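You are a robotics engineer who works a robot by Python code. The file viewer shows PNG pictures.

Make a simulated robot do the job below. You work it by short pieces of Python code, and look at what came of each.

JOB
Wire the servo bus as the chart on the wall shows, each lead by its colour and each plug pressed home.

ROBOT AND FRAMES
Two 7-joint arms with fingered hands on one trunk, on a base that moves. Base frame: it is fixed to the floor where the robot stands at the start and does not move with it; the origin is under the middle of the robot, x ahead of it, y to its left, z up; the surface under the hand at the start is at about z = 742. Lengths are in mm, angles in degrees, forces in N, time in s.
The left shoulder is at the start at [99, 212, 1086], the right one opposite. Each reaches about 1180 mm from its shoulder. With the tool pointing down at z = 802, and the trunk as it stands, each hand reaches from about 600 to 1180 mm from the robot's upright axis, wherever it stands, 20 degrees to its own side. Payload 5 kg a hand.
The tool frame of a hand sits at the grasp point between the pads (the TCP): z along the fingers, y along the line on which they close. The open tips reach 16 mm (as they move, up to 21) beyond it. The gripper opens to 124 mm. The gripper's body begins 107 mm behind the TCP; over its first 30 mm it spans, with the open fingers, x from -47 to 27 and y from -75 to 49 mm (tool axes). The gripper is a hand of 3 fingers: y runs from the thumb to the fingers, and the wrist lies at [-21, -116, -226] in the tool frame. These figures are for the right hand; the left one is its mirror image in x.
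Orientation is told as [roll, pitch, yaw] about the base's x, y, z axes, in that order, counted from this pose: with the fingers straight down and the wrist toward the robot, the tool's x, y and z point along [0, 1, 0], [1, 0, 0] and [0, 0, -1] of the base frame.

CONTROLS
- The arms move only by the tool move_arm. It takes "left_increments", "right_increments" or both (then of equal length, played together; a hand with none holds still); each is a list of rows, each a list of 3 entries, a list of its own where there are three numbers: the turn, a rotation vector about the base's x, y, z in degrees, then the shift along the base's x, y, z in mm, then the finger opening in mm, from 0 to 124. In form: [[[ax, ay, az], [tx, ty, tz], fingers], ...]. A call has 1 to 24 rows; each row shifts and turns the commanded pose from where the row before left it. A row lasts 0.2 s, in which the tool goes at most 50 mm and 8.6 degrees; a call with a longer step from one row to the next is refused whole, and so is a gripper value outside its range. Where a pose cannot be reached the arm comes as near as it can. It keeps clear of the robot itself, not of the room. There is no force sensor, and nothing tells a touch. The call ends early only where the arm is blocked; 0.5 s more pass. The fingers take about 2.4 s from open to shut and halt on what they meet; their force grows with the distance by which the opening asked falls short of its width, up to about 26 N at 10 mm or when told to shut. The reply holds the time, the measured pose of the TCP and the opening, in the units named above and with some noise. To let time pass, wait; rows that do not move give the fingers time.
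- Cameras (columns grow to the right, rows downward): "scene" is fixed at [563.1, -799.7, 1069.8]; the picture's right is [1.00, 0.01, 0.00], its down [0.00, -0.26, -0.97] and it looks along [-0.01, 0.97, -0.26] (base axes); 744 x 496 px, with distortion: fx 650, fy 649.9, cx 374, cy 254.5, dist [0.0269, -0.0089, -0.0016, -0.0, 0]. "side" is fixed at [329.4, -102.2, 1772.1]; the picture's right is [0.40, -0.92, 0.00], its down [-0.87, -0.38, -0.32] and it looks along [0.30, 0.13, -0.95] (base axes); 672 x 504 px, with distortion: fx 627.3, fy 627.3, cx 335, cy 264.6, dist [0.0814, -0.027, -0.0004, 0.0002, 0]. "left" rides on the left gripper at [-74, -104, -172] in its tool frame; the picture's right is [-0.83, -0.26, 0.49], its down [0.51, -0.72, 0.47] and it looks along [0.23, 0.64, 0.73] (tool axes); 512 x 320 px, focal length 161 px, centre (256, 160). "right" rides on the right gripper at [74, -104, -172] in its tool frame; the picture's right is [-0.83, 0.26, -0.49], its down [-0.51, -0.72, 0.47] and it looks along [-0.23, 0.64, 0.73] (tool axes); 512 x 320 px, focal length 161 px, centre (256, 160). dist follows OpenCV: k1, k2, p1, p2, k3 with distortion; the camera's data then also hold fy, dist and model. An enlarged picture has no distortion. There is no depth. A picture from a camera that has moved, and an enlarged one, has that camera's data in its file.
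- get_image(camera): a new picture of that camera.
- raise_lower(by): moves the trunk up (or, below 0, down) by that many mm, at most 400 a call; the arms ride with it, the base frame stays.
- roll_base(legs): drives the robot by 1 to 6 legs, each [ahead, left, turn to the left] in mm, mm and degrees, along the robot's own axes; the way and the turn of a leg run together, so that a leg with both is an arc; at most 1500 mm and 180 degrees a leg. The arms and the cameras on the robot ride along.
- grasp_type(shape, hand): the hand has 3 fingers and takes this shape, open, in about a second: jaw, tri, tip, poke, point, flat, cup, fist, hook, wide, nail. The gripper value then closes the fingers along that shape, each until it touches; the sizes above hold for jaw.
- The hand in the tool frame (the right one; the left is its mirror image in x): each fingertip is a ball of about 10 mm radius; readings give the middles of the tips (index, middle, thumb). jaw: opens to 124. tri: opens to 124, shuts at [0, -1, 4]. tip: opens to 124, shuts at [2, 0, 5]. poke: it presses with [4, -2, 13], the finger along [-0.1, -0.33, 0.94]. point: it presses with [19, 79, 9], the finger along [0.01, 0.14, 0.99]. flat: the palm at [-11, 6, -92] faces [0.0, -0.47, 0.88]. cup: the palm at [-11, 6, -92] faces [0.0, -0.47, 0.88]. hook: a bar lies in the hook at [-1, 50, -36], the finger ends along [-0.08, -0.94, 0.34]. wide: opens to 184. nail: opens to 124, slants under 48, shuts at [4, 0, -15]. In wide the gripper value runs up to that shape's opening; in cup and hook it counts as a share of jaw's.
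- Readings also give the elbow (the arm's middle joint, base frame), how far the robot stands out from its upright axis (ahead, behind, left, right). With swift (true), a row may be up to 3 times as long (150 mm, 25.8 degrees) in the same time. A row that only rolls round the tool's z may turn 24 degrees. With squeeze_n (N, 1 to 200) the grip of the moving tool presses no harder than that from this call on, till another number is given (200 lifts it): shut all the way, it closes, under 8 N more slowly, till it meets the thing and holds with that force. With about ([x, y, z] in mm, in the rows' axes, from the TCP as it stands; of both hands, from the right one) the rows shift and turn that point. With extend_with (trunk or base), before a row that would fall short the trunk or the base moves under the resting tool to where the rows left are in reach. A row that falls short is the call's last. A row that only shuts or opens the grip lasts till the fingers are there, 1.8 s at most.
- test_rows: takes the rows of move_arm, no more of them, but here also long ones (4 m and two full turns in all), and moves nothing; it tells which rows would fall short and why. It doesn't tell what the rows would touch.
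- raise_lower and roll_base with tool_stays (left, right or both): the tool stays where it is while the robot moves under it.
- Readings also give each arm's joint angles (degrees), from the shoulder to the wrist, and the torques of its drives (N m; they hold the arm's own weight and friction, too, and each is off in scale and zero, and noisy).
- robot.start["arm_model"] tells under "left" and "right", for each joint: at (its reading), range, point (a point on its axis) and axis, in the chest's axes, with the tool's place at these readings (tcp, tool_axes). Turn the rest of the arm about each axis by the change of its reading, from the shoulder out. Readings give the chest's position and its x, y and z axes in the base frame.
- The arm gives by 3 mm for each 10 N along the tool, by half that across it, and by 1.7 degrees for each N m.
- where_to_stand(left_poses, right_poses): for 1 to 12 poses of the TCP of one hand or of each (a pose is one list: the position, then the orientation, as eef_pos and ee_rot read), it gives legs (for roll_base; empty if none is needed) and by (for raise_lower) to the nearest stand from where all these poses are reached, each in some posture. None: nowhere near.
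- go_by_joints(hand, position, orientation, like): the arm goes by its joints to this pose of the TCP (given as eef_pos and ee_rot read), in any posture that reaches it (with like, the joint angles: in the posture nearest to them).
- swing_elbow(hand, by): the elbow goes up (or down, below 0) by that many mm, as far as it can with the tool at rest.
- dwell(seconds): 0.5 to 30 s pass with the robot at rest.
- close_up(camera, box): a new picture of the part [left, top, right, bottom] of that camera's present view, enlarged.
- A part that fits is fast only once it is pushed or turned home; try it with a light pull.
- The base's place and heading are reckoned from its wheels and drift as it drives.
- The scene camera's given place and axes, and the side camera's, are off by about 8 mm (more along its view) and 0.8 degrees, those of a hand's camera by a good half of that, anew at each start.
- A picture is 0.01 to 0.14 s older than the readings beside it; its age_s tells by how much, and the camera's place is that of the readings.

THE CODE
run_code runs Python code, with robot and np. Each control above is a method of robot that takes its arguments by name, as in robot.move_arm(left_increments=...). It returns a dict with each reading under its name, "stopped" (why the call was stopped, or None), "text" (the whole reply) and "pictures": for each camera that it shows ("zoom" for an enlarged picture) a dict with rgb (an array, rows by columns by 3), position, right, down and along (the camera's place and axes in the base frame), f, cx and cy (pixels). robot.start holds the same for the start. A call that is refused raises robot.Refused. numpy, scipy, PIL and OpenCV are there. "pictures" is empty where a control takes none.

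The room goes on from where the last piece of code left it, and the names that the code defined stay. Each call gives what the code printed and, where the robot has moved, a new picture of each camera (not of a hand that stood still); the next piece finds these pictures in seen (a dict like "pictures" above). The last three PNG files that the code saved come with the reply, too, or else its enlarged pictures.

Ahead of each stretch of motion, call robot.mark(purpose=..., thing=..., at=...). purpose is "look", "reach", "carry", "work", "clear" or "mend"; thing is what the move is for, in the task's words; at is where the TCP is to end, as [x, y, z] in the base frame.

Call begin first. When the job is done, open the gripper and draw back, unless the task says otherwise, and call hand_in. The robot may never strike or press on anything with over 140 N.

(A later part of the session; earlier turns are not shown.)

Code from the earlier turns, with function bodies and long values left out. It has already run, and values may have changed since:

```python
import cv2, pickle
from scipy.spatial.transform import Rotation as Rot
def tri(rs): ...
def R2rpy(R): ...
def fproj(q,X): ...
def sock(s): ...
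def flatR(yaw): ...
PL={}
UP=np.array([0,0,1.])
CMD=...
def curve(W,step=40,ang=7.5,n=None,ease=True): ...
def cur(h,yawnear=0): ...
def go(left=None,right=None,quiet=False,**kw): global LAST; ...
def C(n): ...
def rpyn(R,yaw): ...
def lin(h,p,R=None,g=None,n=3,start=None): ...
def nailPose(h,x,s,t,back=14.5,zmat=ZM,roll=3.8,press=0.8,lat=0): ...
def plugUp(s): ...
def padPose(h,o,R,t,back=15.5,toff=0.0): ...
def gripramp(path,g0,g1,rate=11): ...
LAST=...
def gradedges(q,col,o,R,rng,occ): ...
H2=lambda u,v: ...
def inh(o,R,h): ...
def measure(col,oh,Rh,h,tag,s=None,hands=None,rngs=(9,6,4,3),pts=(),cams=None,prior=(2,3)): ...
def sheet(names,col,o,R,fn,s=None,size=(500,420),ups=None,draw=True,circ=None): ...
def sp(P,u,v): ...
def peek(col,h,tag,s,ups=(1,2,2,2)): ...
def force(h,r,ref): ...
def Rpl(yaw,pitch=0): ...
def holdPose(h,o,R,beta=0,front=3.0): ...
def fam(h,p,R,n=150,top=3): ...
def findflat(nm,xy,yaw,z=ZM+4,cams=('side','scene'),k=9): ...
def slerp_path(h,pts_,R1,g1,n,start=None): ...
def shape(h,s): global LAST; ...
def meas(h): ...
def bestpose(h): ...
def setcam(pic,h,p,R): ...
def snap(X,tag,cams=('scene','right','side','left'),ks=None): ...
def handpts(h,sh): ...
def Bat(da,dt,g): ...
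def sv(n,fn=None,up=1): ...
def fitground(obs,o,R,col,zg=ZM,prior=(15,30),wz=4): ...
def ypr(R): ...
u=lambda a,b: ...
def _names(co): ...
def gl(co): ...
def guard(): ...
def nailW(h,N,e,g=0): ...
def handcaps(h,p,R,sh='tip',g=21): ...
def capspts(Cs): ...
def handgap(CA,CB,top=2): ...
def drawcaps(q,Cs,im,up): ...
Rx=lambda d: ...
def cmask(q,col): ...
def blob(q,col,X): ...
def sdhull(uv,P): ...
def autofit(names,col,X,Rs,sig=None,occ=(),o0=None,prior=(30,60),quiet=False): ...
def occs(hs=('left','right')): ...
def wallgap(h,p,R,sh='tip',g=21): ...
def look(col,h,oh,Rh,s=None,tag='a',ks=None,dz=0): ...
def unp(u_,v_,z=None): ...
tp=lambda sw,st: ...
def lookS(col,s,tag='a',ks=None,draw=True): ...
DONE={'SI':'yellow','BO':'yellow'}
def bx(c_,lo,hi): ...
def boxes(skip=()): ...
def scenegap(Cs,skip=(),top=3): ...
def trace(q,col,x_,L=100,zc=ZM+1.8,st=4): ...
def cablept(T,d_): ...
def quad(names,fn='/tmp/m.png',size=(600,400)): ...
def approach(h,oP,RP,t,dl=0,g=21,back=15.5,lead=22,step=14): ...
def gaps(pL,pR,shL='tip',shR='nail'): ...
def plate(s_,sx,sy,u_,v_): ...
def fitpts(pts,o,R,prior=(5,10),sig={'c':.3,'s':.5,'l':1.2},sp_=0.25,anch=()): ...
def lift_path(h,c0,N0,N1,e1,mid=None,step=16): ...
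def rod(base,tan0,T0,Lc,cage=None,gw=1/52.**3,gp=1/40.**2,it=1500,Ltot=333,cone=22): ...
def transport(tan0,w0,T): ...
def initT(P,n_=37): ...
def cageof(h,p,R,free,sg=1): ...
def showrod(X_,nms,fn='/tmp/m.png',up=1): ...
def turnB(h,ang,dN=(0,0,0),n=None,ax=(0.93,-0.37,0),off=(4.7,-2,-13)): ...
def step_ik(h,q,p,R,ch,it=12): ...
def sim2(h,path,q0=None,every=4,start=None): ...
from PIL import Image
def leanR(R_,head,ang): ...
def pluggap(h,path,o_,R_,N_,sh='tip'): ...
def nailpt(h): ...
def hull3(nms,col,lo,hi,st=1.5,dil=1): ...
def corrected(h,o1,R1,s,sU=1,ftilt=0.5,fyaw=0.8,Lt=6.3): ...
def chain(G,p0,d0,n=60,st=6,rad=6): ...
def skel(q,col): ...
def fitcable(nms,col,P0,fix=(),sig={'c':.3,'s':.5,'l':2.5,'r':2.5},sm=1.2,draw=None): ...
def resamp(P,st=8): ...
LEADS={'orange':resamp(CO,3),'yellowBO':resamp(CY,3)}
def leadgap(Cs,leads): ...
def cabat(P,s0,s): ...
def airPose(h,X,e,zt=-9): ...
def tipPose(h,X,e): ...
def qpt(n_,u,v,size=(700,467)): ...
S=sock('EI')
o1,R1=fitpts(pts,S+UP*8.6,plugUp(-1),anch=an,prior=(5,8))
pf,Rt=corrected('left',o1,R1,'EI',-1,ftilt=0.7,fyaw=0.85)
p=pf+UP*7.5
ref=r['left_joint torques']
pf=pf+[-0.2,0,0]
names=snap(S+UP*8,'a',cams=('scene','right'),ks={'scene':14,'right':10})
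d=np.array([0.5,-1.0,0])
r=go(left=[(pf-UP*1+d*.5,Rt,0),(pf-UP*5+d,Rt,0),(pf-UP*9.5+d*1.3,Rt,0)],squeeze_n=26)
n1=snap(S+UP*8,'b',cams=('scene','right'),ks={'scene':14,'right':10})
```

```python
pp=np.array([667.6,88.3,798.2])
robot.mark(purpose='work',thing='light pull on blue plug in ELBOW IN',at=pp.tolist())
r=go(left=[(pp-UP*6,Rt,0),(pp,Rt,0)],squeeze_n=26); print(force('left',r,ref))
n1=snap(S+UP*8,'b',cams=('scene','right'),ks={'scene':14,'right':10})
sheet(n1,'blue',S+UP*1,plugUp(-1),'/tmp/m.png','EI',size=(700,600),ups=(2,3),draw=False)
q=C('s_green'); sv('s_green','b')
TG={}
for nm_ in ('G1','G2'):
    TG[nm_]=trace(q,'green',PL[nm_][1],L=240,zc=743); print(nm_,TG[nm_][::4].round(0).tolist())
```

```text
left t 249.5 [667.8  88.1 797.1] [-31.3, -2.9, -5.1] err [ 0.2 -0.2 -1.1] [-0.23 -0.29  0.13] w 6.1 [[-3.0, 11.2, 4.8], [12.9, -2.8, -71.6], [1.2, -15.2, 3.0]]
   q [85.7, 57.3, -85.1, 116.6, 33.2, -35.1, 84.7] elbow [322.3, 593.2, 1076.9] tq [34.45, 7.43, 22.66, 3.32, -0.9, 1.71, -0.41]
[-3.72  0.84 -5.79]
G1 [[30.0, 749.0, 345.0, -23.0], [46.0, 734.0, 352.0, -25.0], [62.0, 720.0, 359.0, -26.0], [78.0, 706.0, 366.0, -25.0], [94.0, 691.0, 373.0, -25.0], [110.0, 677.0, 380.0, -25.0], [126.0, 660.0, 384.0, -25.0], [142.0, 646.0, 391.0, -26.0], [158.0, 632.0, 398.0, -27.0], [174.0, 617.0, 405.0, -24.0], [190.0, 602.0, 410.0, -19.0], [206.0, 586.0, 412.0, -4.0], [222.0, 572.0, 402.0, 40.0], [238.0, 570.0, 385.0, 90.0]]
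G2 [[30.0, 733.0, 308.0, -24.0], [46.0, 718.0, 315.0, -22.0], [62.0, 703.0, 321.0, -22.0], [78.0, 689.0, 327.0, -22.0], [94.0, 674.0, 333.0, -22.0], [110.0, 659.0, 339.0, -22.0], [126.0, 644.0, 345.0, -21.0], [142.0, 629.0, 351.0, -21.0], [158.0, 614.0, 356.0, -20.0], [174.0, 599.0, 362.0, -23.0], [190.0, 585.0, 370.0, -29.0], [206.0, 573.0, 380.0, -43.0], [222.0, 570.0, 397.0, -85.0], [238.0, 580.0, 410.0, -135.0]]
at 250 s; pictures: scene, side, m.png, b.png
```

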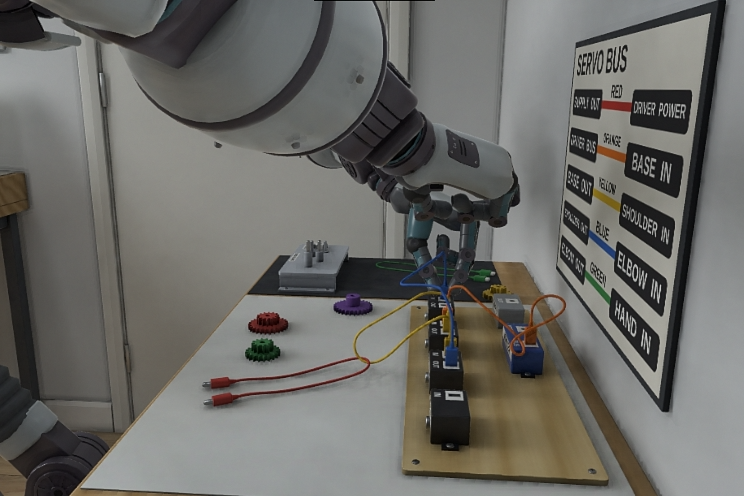

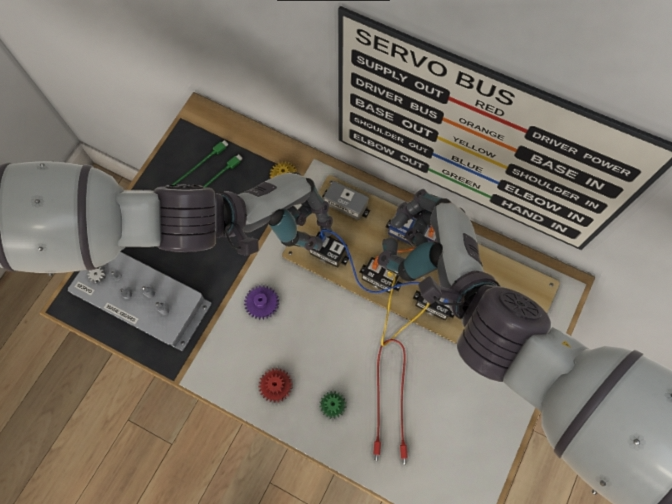

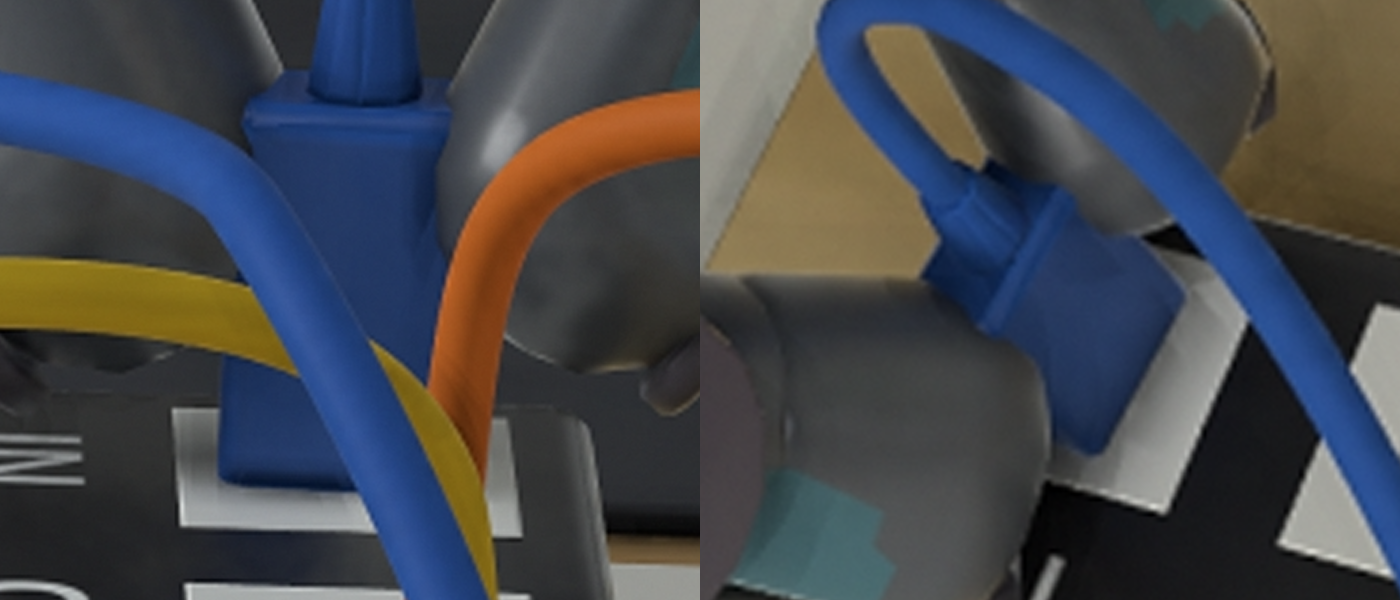

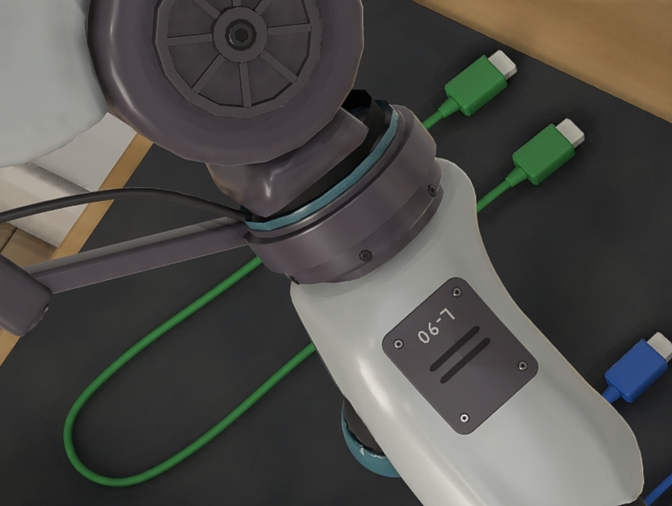

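```python
DONE['EI']='blue'
Tg=trace(C('s_bg'),'green',PL['G2'][1],L=130,zc=743); xs=cablept(Tg,94); print(xs)
pS,RS=nailPose('left',xs,-1,0,back=0,press=1.0,zmat=741.3); eS=rpyn(RS,-100); print(pS,eS)
p0=np.array([667.7,88.6,797.0]); e0=R2rpy(Rt); u_=np.array([0,0.5,0.866])
p1=[(p0,Rt,22),(p0+u_*8,Rt,22),(p0+u_*24,Rt,22)]+curve([[*(p0+u_*24),*e0,22],[668,125,845,-27,-3,-12,22],[668,160,860,-22,-3,-24,22]],step=25,ease=False)
q_=sim2('left',p1)
W=[[668,160,860,-22,-3,-24,124],[672,270,840,-6,-4,-85,60],[*(pS+UP*45),*eS,20],[*(pS+UP*12),*eS,20]]
pathL=gripramp(curve(W,step=30,ang=7.5),124,20); print([round(p_[2]) for p_ in pathL]); q_=sim2('left',pathL+[(pS,RS,20)],q0=q_)
print([scenegap(handcaps('left',p_[0],p_[1],'nail',p_[2]),top=1)[0] for p_ in [(*p1[-1][:2],124)]+pathL])
N1=np.array([606,205,848.]); head=-40
RB=leanR(Rot.from_euler('z',head-xs[3],degrees=True).as_matrix()@RS,head,48); eB=rpyn(RB,-110)
lp=lift_path('left',np.r_[pS,eS,0],xs[:3],N1,eB,step=20); print(len(lp)); sim2('left',lp,q0=q_)
print([scenegap(handcaps('left',p_[0],p_[1],'nail',10),top=1)[0] for p_ in lp])
```

```text
[673.66 332.83 743.6  -22.72]
[676.77 329.62 736.37] [   0.     -3.8  -112.72]
0 [668.  89. 797.] [ 86.  57. -85. 116.  34. -35.  84.] elb [ 321.  594. 1080.] (118, 235) 0.0
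4 [668. 128. 847.] [ 97.  62. -91. 117.  51. -34.  66.] elb [ 313.  616. 1137.] (178, 222) 0.0
6 [668. 160. 860.] [104.  64. -96. 115.  72. -31.  39.] elb [ 309.  625. 1169.] (206, 202) 0.0
left worst (table, wall) [118 202] miss 0.0 joint step 14
[113, 102, 91, 80, 69, 58, 47, 36, 25, 20, 20, 20, 20, 20, 20]
0 [668. 167. 860.] [105.  64. -97. 113.  78. -31.  29.] elb [ 309.  625. 1173.] (210, 194) 0.0
4 [669. 215. 854.] [103.  63. -92. 104. 110. -43. -27.] elb [ 313.  622. 1166.] (214, 144) 0.0
8 [672. 269. 840.] [100.  61. -87.  94. 121. -60. -64.] elb [ 326.  612. 1152.] (213, 99) 0.0
12 [677. 328. 790.] [ 97.  57. -86.  81. 123. -76. -98.] elb [ 348.  592. 1129.] (189, 60) 0.0
15 [677. 330. 736.] [  94.   55.  -87.   77.  122.  -74. -102.] elb [ 355.  580. 1107.] (141, 59) 0.0
left worst (table, wall) [141  59] miss 0.0 joint step 16
[(66, 'wall', 'idx1'), (72, 'wall', 'idx1'), (81, 'wall', 'idx1'), (90, 'wall', 'idx1'), (91, 'bEI', 'idx2'), (94, 'bEI', 'idx2'), (100, 'bEI', 'idx2'), (105, 'ygear', 'idx2'), (96, 'wall', 'wrist'), (85, 'wall', 'wrist'), (75, 'wall', 'wrist'), (65, 'wall', 'wrist'), (55, 'wall', 'wrist'), (46, 'wall', 'wrist'), (45, 'wall', 'wrist'), (45, 'wall', 'wrist')]
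14
0 [677. 330. 743.] [  94.   55.  -87.   78.  122.  -75. -101.] elb [ 354.  581. 1110.] (148, 59) 0.0
4 [668. 313. 792.] [  96.   59.  -85.   86.  122.  -72. -100.] elb [ 333.  602. 1130.] (185, 82) 0.0
8 [640. 257. 829.] [  93.   66.  -82.  102.  122.  -60. -110.] elb [ 284.  632. 1138.] (189, 154) 0.0
12 [612. 205. 848.] [  84.   70.  -76.  110.  131.  -48. -136.] elb [ 240.  649. 1127.] (166, 217) 0.0
13 [609. 200. 848.] [  82.   70.  -75.  111.  133.  -47. -140.] elb [ 237.  650. 1124.] (159, 223) 0.0
left worst (table, wall) [148  59] miss 0.0 joint step 8
[(45, 'wall', 'wrist'), (45, 'wall', 'wrist'), (48, 'wall', 'wrist'), (55, 'wall', 'wrist'), (68, 'wall', 'wrist'), (85, 'wall', 'wrist'), (94, 'stand', 'idx1'), (88, 'stand', 'idx1'), (81, 'stand', 'idx1'), (75, 'stand', 'idx1'), (70, 'stand', 'idx1'), (65, 'stand', 'idx1'), (59, 'stand', 'idx1'), (57, 'stand', 'idx1')]
at 250 s; pictures: none, as the robot has not moved
```

```python
robot.mark(purpose='clear',thing='blue plug in ELBOW IN',at=p1[-1][0].tolist())
r=go(left=p1)
if not r['stopped']:
    nmB=snap(np.array([655,20,810.]),'b',cams=('side','left','right','scene'),ks={'side':3.6,'left':2.3,'right':2.4,'scene':5})
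    robot.mark(purpose='reach',thing='green lead',at=pS.tolist())
    shape('left','nail')
    r=go(left=pathL,squeeze_n=5)
    nm=snap(xs[:3]+UP*6,'a',cams=('scene','left','side'),ks={'scene':10,'left':5,'side':6})
    ims=[]
    for n_ in nm:
        q=C(n_); im=q['rgb'].copy()
        for X_ in [np.r_[t_[1:3],743] for t_ in Tg[::2]]: cv2.circle(im,tuple(np.round(fproj(q,X_)[0]).astype(int)),2,(255,255,0),-1)
        cv2.circle(im,tuple(np.round(fproj(q,xs[:3])[0]).astype(int)),4,(255,0,0),1)
        ims.append(np.array(Image.fromarray(im).resize((700,467))))
    Image.fromarray(np.vstack([np.hstack(ims[:2]),np.hstack([ims[2],ims[2]*0])])).save('/tmp/m.png')
    quad(nmB,'/tmp/b.png',size=(700,480))
```

```text
left t 251.4 [667.2 163.2 862.1] [-22.1, -3.4, -24.1] err [-0.8  3.2  2.1] [-0.25 -0.32 -0.11] w 19.2 [[-2.2, 20.8, 5.9], [12.4, -3.2, -57.6], [-0.3, -22.7, 4.1]]
   q [104.1, 64.2, -96.0, 114.7, 71.8, -30.9, 38.3] elbow [303.9, 626.4, 1168.8] tq [29.17, 2.75, 19.48, 0.2, 0.08, 0.94, -0.5]
left t 255.9 [676.2 331.9 751.2] [-0.4, -4.2, -112.6] err [-0.57  2.28  2.83] [-0.22  0.52  0.1 ] w 20.8 [[-4.5, 19.4, -14.1], [11.6, -3.3, -56.8], [-2.4, -21.0, -16.7]]
   q [94.8, 55.1, -87.1, 78.0, 122.9, -75.5, -100.9] elbow [354.4, 583.8, 1112.2] tq [36.09, 7.98, 18.27, -0.67, 1.14, -0.93, -0.53]
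at 256 s; pictures: scene, left, side, m.png, b.png
```

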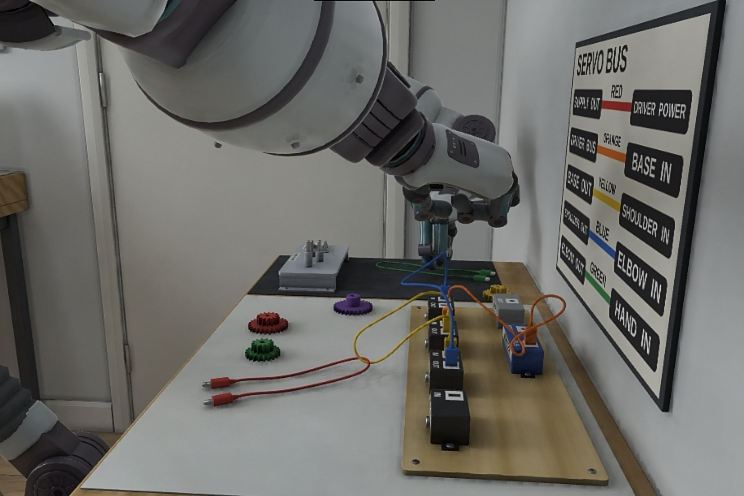

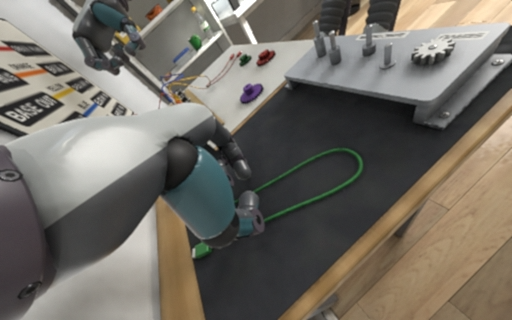

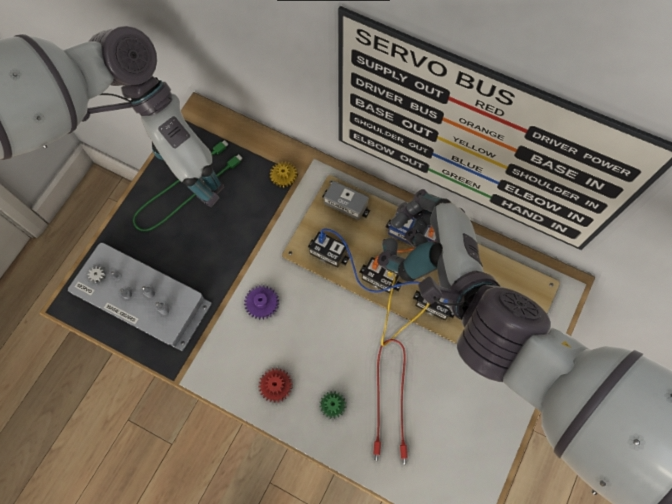

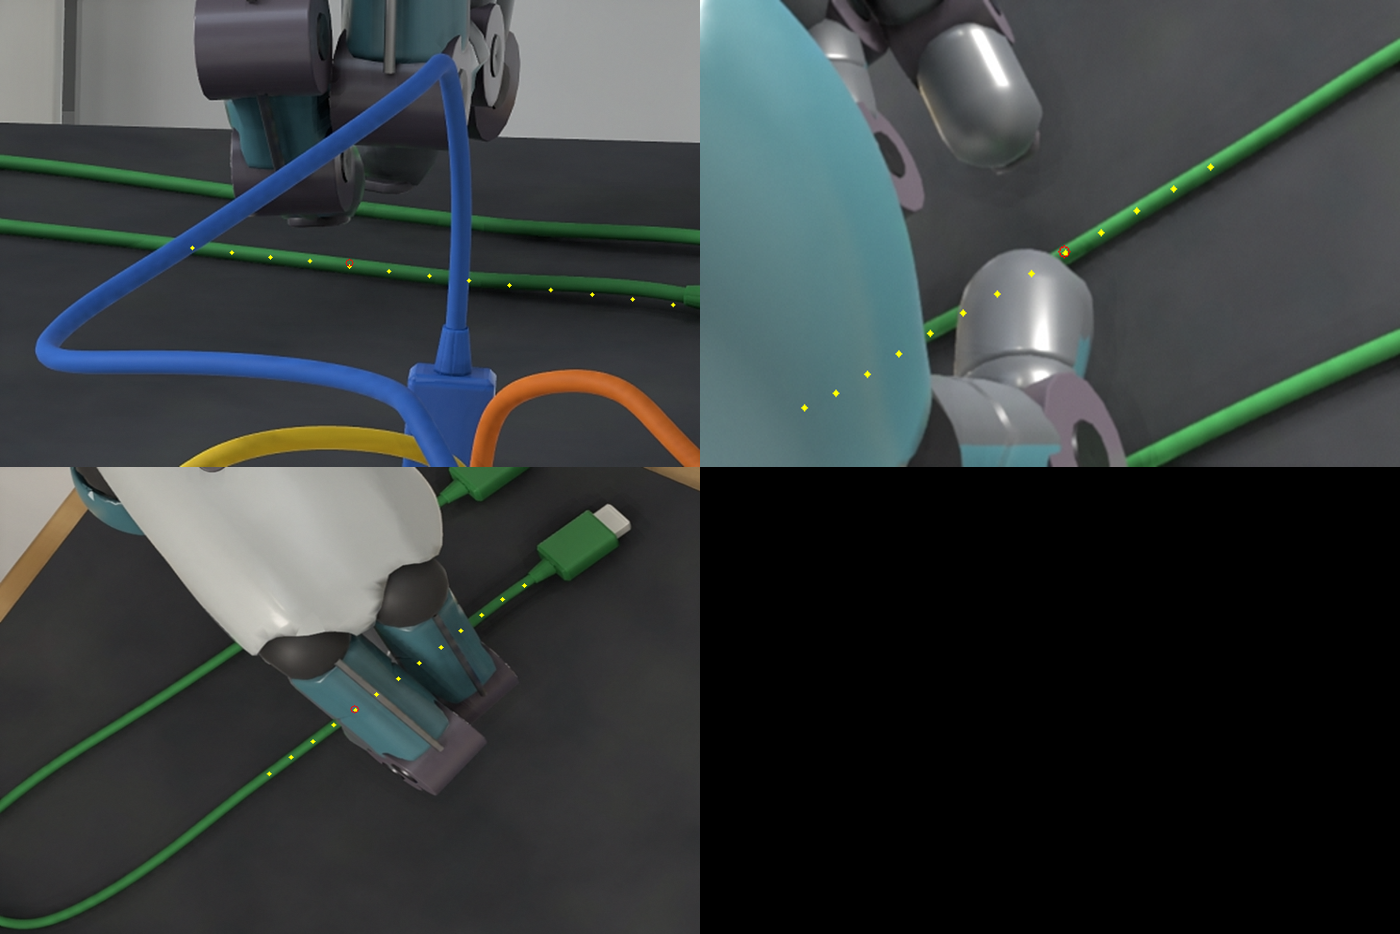

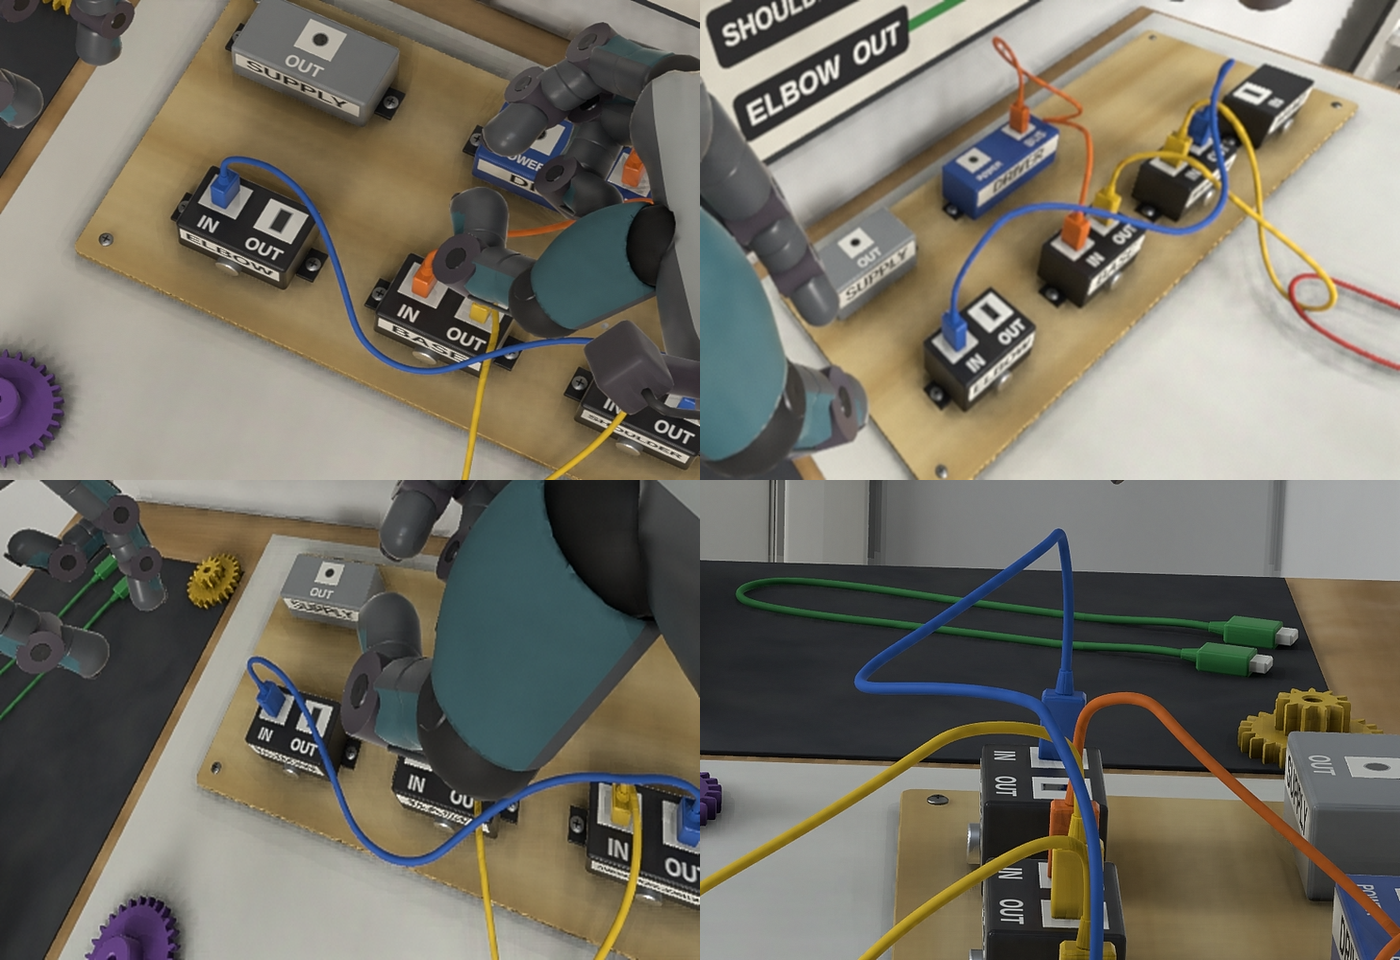

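```python
ref=LAST['left_joint torques']
pS2=pS+np.array([0.2,-1.2,-1.5])
robot.mark(purpose='reach',thing='green lead',at=pS2.tolist())
r=go(left=[(pS2+UP*5,RS,20),(pS2,RS,20),(pS2,RS,0),(pS2,RS,0),(pS2+UP*0.7,RS,0),(pS2+UP*0.7,RS,0)],squeeze_n=5)
print(force('left',r,ref))
nm=snap(xs[:3]+UP*6,'a',cams=('scene','left'),ks={'scene':12,'left':6}); quad(nm,size=(700,467))
```

```text
left t 258.6 [676.5 328.5 736.5] [-0.4, -4.2, -112.5] err [-0.47  0.08  0.93] [-0.22  0.52  0.2 ] w 0.0 [[-6.7, 5.5, -14.5], [11.9, -5.1, -63.7], [-2.6, -10.2, -16.8]]
   q [94.3, 54.3, -88.2, 77.1, 123.2, -74.4, -101.9] elbow [358.8, 579.6, 1110.1] tq [35.69, 7.63, 18.36, -0.88, 1.17, -1.03, -0.56]
[-0.34  0.28  0.69]
at 259 s; pictures: scene, left, side, m.png
```

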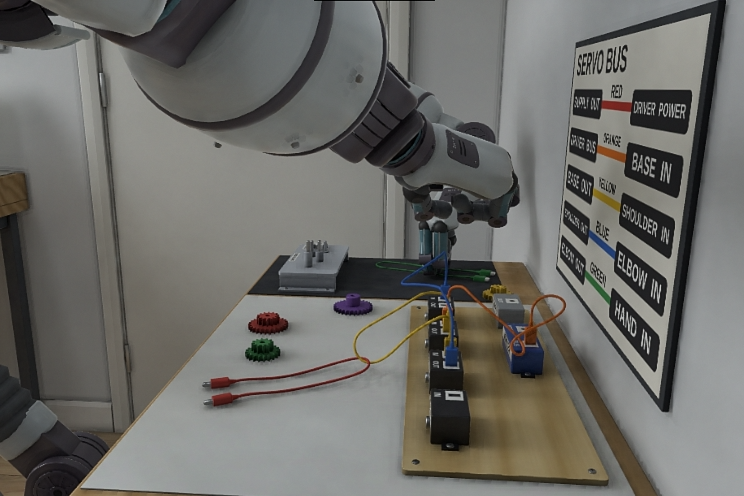

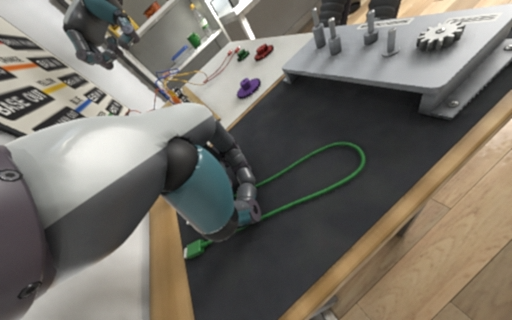

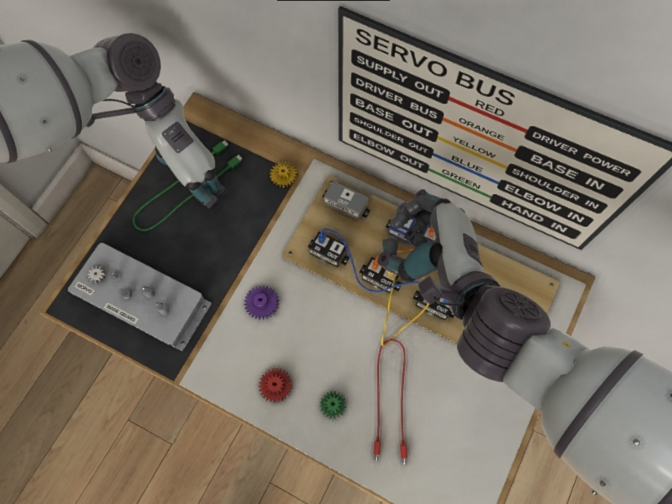

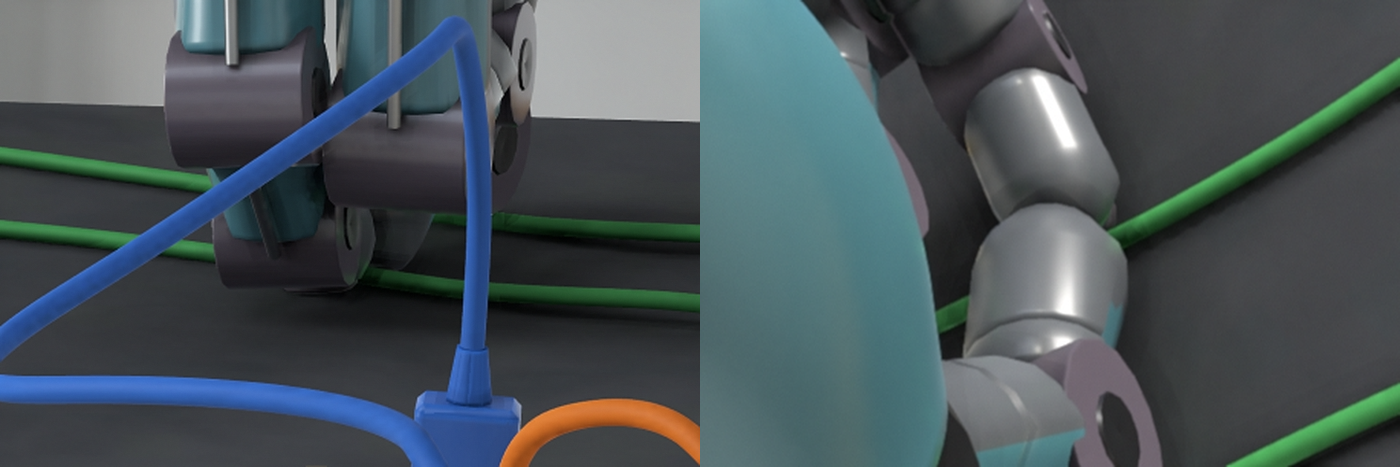

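```python
P0=resamp(np.array([sock('EI')+UP*27,[665,83,830],[663,65,850],[655,40,850],[635,10,840],[612,-20,833],[607,-42,832],[625,-70,836],[645,-100,838],[651,-130,830],sock('SO')+UP*27]),8)
CBl=fitcable(nmB,'blue',P0,fix=[(0,sock('EI')+UP*27),(-1,sock('SO')+UP*27)],draw='/tmp/m.png'); print(CBl.round(0).tolist())
LEADS['blue']=resamp(CBl,3)
def insPose(h,s,t,sU,dl=0,dz=0):
    Rp=plugUp(sU); return padPose(h,sock(s)+UP*dz,Rp@Rx(dl),t)
for h,sU,dl in (('right',1,0),('left',-1,0)):
  for t_ in (45,55,65,75,85,95,105,120):
    p,Rt=insPose(h,'EO',t_,sU,dl); Cs=handcaps(h,p,Rt,'tip',10); print(h,t_,R2rpy(Rt).round(0),scenegap(Cs,top=3),leadgap(Cs,LEADS)[:2])
```

```text
shifts [-0.2  0.2  0.2  0.8  0.5  0.6  0.1 -0. ]
[[666.0, 85.0, 805.0], [666.0, 85.0, 813.0], [666.0, 84.0, 821.0], [666.0, 82.0, 829.0], [665.0, 78.0, 836.0], [664.0, 73.0, 842.0], [662.0, 67.0, 847.0], [661.0, 61.0, 851.0], [659.0, 54.0, 853.0], [656.0, 47.0, 854.0], [652.0, 40.0, 853.0], [647.0, 33.0, 851.0], [642.0, 27.0, 849.0], [635.0, 21.0, 847.0], [629.0, 15.0, 844.0], [622.0, 10.0, 841.0], [615.0, 5.0, 838.0], [609.0, -1.0, 836.0], [604.0, -8.0, 834.0], [601.0, -15.0, 834.0], [600.0, -23.0, 834.0], [600.0, -31.0, 835.0], [603.0, -39.0, 837.0], [607.0, -46.0, 839.0], [612.0, -52.0, 841.0], [618.0, -59.0, 843.0], [623.0, -65.0, 844.0], [628.0, -72.0, 846.0], [632.0, -79.0, 848.0], [635.0, -86.0, 849.0], [637.0, -93.0, 849.0], [640.0, -102.0, 848.0], [642.0, -111.0, 845.0], [644.0, -120.0, 842.0], [647.0, -128.0, 837.0], [648.0, -135.0, 830.0], [649.0, -140.0, 823.0], [649.0, -143.0, 814.0], [649.0, -143.0, 805.0]]
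right 45 [45.  0. -4.] [(5, 'E', 'th2'), (14, 'pEI', 'idx3'), (15, 'bBI', 'mid3')] [(-19, 'blue', 'thenar'), (5, 'orange', 'palm')]
right 55 [35.  0. -4.] [(5, 'E', 'th2'), (14, 'pEI', 'idx3'), (16, 'Ek', 'th2')] [(-11, 'blue', 'thenar'), (20, 'orange', 'mid3')]
right 65 [25.  0. -4.] [(6, 'E', 'th2'), (14, 'pEI', 'idx3'), (16, 'Ek', 'th2')] [(-3, 'blue', 'thenar'), (29, 'orange', 'mid3')]
right 75 [15.  0. -4.] [(6, 'E', 'idx3'), (14, 'pEI', 'idx3'), (16, 'Ek', 'th2')] [(-1, 'blue', 'mid3'), (36, 'orange', 'mid2')]
right 85 [ 5.  0. -4.] [(5, 'E', 'idx3'), (14, 'pEI', 'idx3'), (16, 'Ek', 'th2')] [(-6, 'blue', 'mid3'), (44, 'orange', 'mid2')]
right 95 [-5.  0. -4.] [(5, 'E', 'idx3'), (14, 'pEI', 'idx3'), (16, 'Ek', 'th2')] [(-9, 'blue', 'mid3'), (51, 'orange', 'mid2')]
right 105 [-15.   0.  -4.] [(5, 'E', 'idx3'), (13, 'pEI', 'idx3'), (16, 'Ek', 'th2')] [(-9, 'blue', 'mid3'), (59, 'orange', 'mid2')]
right 120 [-30.   0.  -4.] [(5, 'E', 'idx3'), (11, 'pEI', 'idx2'), (13, 'bEI', 'idx2')] [(-6, 'blue', 'mid3'), (62, 'orange', 'th2')]
left 45 [-45.   0.  -4.] [(4, 'bEI', 'mid2'), (5, 'E', 'th2'), (6, 'pEI', 'mid2')] [(4, 'blue', 'mid2'), (62, 'orange', 'idx3')]
left 55 [-35.   0.  -4.] [(5, 'E', 'th2'), (6, 'bEI', 'mid2'), (11, 'pEI', 'mid2')] [(2, 'blue', 'mid2'), (62, 'orange', 'idx3')]
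left 65 [-25.   0.  -4.] [(6, 'E', 'th2'), (9, 'bEI', 'mid2'), (12, 'pEI', 'th2')] [(0, 'blue', 'mid3'), (62, 'orange', 'idx3')]
left 75 [-15.   0.  -4.] [(6, 'E', 'idx3'), (13, 'bEI', 'mid2'), (13, 'pEI', 'th2')] [(-3, 'blue', 'mid3'), (62, 'orange', 'idx3')]
left 85 [-5.  0. -4.] [(5, 'E', 'idx3'), (13, 'pEI', 'th2'), (16, 'Ek', 'th2')] [(-6, 'blue', 'mid3'), (60, 'orange', 'idx2')]
left 95 [ 5.  0. -4.] [(5, 'E', 'idx3'), (14, 'pEI', 'th2'), (16, 'Ek', 'th2')] [(-8, 'blue', 'mid3'), (57, 'orange', 'idx2')]
left 105 [15.  0. -4.] [(5, 'E', 'idx3'), (14, 'pEI', 'th2'), (16, 'Ek', 'th2')] [(-8, 'blue', 'mid3'), (54, 'orange', 'idx2')]
left 120 [30.  0. -4.] [(5, 'E', 'idx3'), (14, 'pEI', 'th2'), (16, 'Ek', 'th2')] [(-9, 'blue', 'thenar'), (41, 'orange', 'palm')]
at 259 s; pictures: m.png
```

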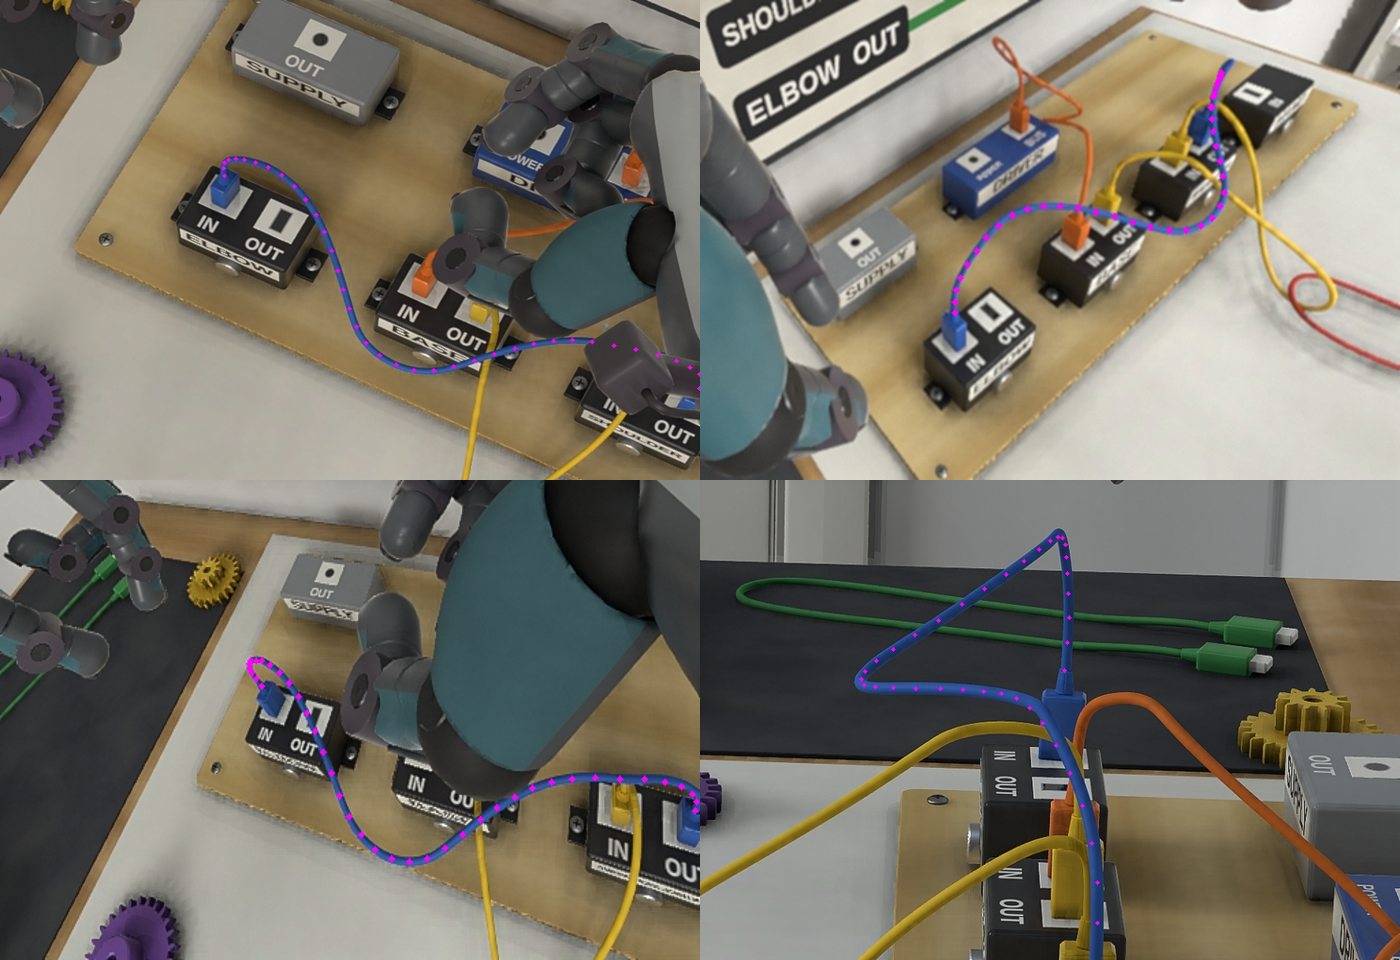

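```python
c0=cur('left',-110); lp=lift_path('left',c0,xs[:3],N1,eB,step=20)
cR=cur('right'); cR[6]=124
pathR=gripramp(curve([cR,[662,50,908,22,4,30,60],[660,118,885,2,10,56,23]],n=len(lp)),124,23)
sim2('right',pathR); g1=gaps(lp,pathR,'nail','tip'); print(g1)
g2=[leadgap(handcaps('right',p_[0],p_[1],'tip',p_[2]),LEADS)[0] for p_ in pathR]; print(g2)
assert min(g1)>35 and min(g_[0] for g_ in g2)>10
robot.mark(purpose='reach',thing='green plug',at=pathR[-1][0].tolist())
shape('right','tip')
robot.mark(purpose='carry',thing='green lead, lifted so the right hand can take its plug',at=lp[-1][0].tolist())
r=go(left=lp,right=pathR,squeeze_n=5)
X0=N1+flatR(-55)[:,0]*56-UP*45
names=snap(X0,'a',ks={'scene':7,'side':6,'left':4,'right':4}); quad(names,size=(700,467))
```

```text
0 [665. -19. 915.] [ 113.   54. -107.  122.   32.  -29.  113.] elb [ 380. -580. 1194.] (207, 205) 0.0
4 [663.  25. 911.] [ 132.   40. -125.  115.   57.  -23.   88.] elb [ 453. -496. 1306.] (241, 160) 0.0
8 [661.  69. 904.] [ 143.   22. -136.  109.   82.  -17.   60.] elb [ 494. -371. 1401.] (264, 136) 0.0
12 [660. 113. 887.] [ 142.   13. -134.  103.   94.  -24.   35.] elb [ 515. -292. 1403.] (267, 135) 0.0
13 [660. 118. 885.] [ 142.   12. -134.  103.   94.  -24.   33.] elb [ 517. -284. 1402.] (266, 136) 0.0
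right worst (table, wall) [207 133] miss 0.0 joint step 8
[290, 273, 255, 235, 213, 190, 167, 145, 126, 110, 98, 90, 84, 81]
[(66, 'blue', 'th2'), (65, 'blue', 'th2'), (62, 'blue', 'th2'), (58, 'blue', 'th2'), (54, 'blue', 'th2'), (50, 'blue', 'th2'), (46, 'blue', 'th2'), (42, 'blue', 'th2'), (39, 'blue', 'th2'), (38, 'blue', 'th2'), (37, 'blue', 'th2'), (37, 'blue', 'th2'), (39, 'blue', 'th2'), (40, 'blue', 'th2')]
left t 262.7 [608.8 200.3 850. ] [47.9, -2.5, -133.1] err [-0.38  0.27  1.56] [ 0.14  0.09 -0.28] w 0.0 [[-7.2, 6.2, -14.4], [13.4, -4.3, -69.2], [-2.6, -10.2, -16.8]]
   q [82.4, 70.2, -75.4, 110.8, 132.9, -47.7, -139.5] elbow [234.8, 648.0, 1126.8] tq [23.93, 12.51, 19.0, 1.04, 1.25, -0.46, -0.55]
right t 262.7 [659.8 117.6 884.1] [2.2, 10.1, 56.0] err [-0.2 -0.4 -0.9] [ 0.03  0.22 -0.03] w 23.6 [[2.0, 19.8, 4.7], [-13.4, -4.0, -57.1], [-0.1, -20.6, 2.6]]
   q [134.5, 17.5, -123.7, 102.7, 87.0, -34.4, 32.2] elbow [522.9, -327.4, 1346.4] tq [39.46, 0.86, 15.0, -2.63, -0.3, 0.65, 0.19]
at 264 s; pictures: scene, right, left, side, m.png
```

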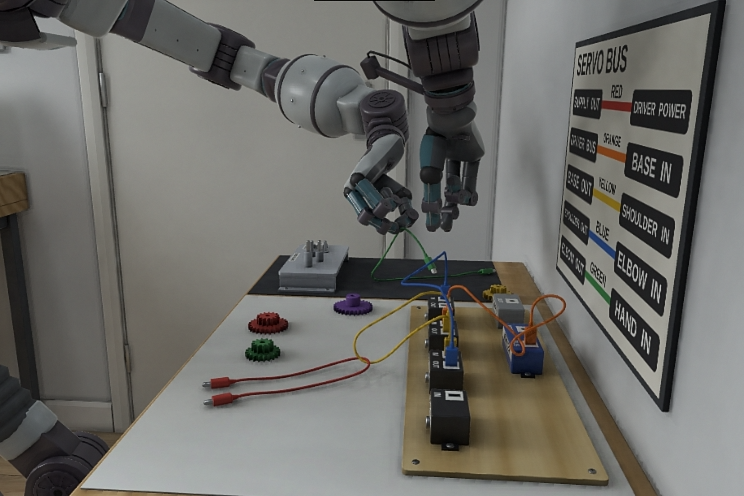

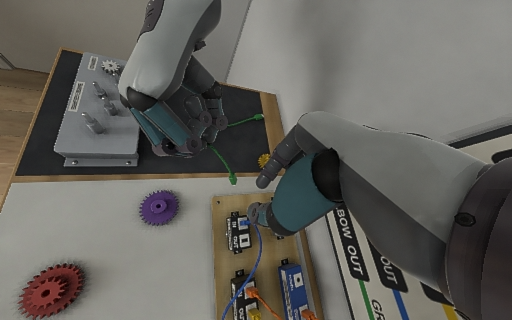

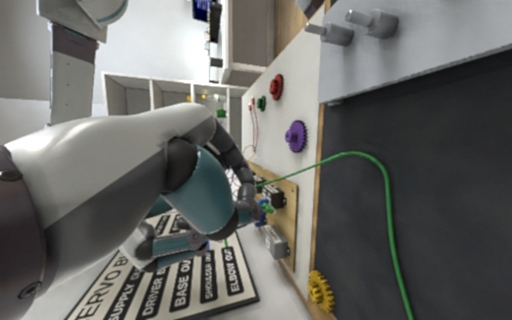

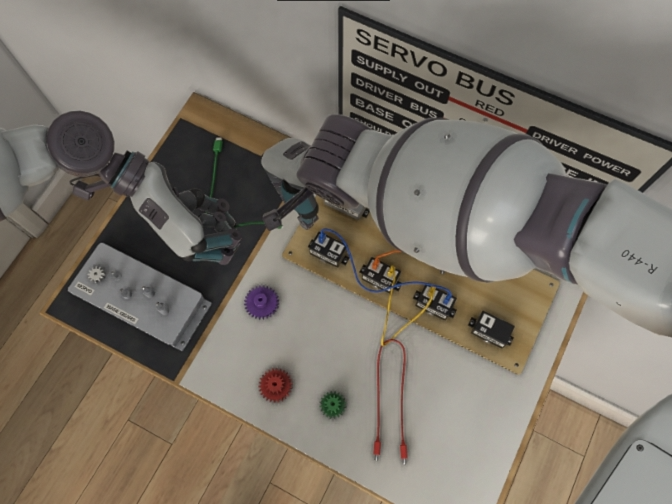

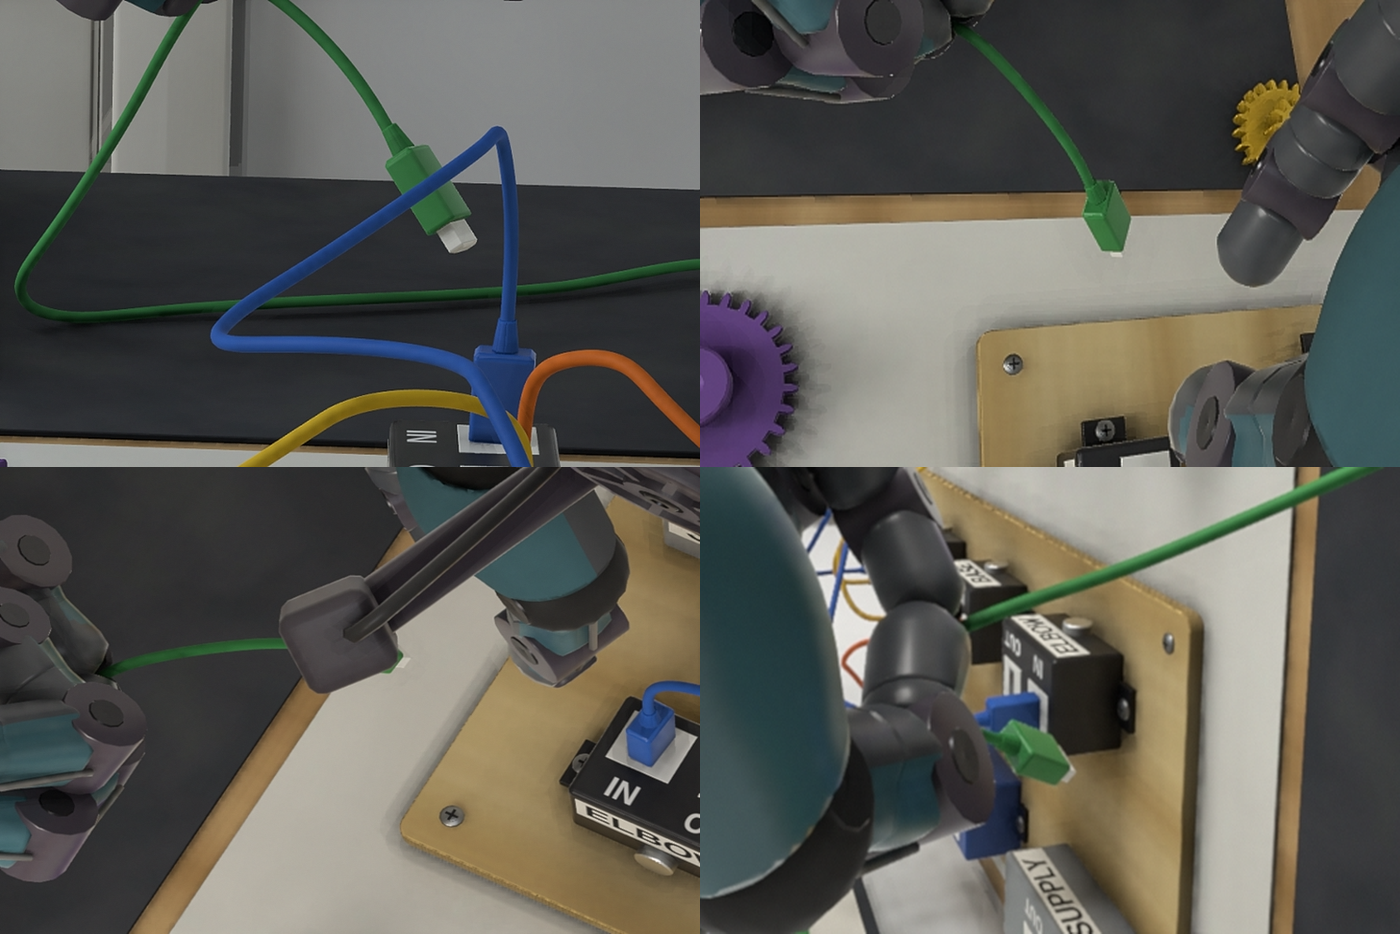

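```python
Xc=tri([qpt('c_a',428,188),qpt('r_a',1107,218),qpt('l_a',1036,752)])[0]; print(Xc)
names=snap(Xc,'a',cams=('scene','right','left'),ks={'scene':12,'side':10,'left':8,'right':8})
oP,RP=autofit(names,'green',Xc,[Rpl(-45,50)@Rx(a_) for a_ in (-75,-45,-15,20,55)],occ=occs())
sheet(names,'green',oP,RP,'/tmp/m.png',None,size=(600,480),ups=(1,2,2))
CBh=handcaps('left',*CMD['left'][:2],'nail',10)
for dl in (0,12):
  for t_ in (50,58,66):
    pA,RA=padPose('right',oP,RP@Rx(dl),t_); CA=handcaps('right',pA,RA,'tip',21)
    print(dl,t_,pA.round(0),R2rpy(RA).round(0),handgap(CA,CBh),scenegap(CA,top=1),leadgap(CA,LEADS)[0])
```

```text
[653.53 160.99 811.24]
fit [648.14 154.06 797.96] [-35.6  63.1 -34.3] cost [np.float64(127.4), np.float64(136.3), np.float64(140.1), np.float64(262.3), np.float64(262.3)] n [('c_a', 90), ('r_a', 76), ('l_a', 77)] shifts [-0.  -0.1  1.3 -2.   5.   5.3] sd [0.6 4.6 1.3 1.7 1.2 0.9]
0 50 [645. 160. 816.] [17. 15. 86.] [(16, 'idx1', 'th1'), (20, 'idx1', 'th2')] [(41, 'wall', 'wrist')] (38, 'blue', 'th1')
0 58 [644. 160. 816.] [ 9. 15. 86.] [(9, 'idx1', 'th1'), (12, 'idx1', 'th2')] [(44, 'E', 'th2')] (40, 'blue', 'th1')
0 66 [643. 160. 816.] [ 1. 15. 86.] [(2, 'idx1', 'th1'), (4, 'idx1', 'th2')] [(45, 'E', 'th2')] (42, 'blue', 'th1')
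12 50 [645. 159. 816.] [15. 10. 74.] [(26, 'idx1', 'th1'), (27, 'idx2', 'th1')] [(43, 'E', 'th2')] (37, 'blue', 'th1')
12 58 [644. 159. 816.] [ 7. 10. 74.] [(19, 'idx1', 'th1'), (22, 'idx1', 'th2')] [(43, 'E', 'th2')] (40, 'blue', 'th1')
12 66 [643. 159. 816.] [-1. 10. 74.] [(11, 'idx1', 'th1'), (14, 'idx1', 'th2')] [(43, 'E', 'th2')] (43, 'blue', 'th1')
at 265 s; pictures: m.png
```

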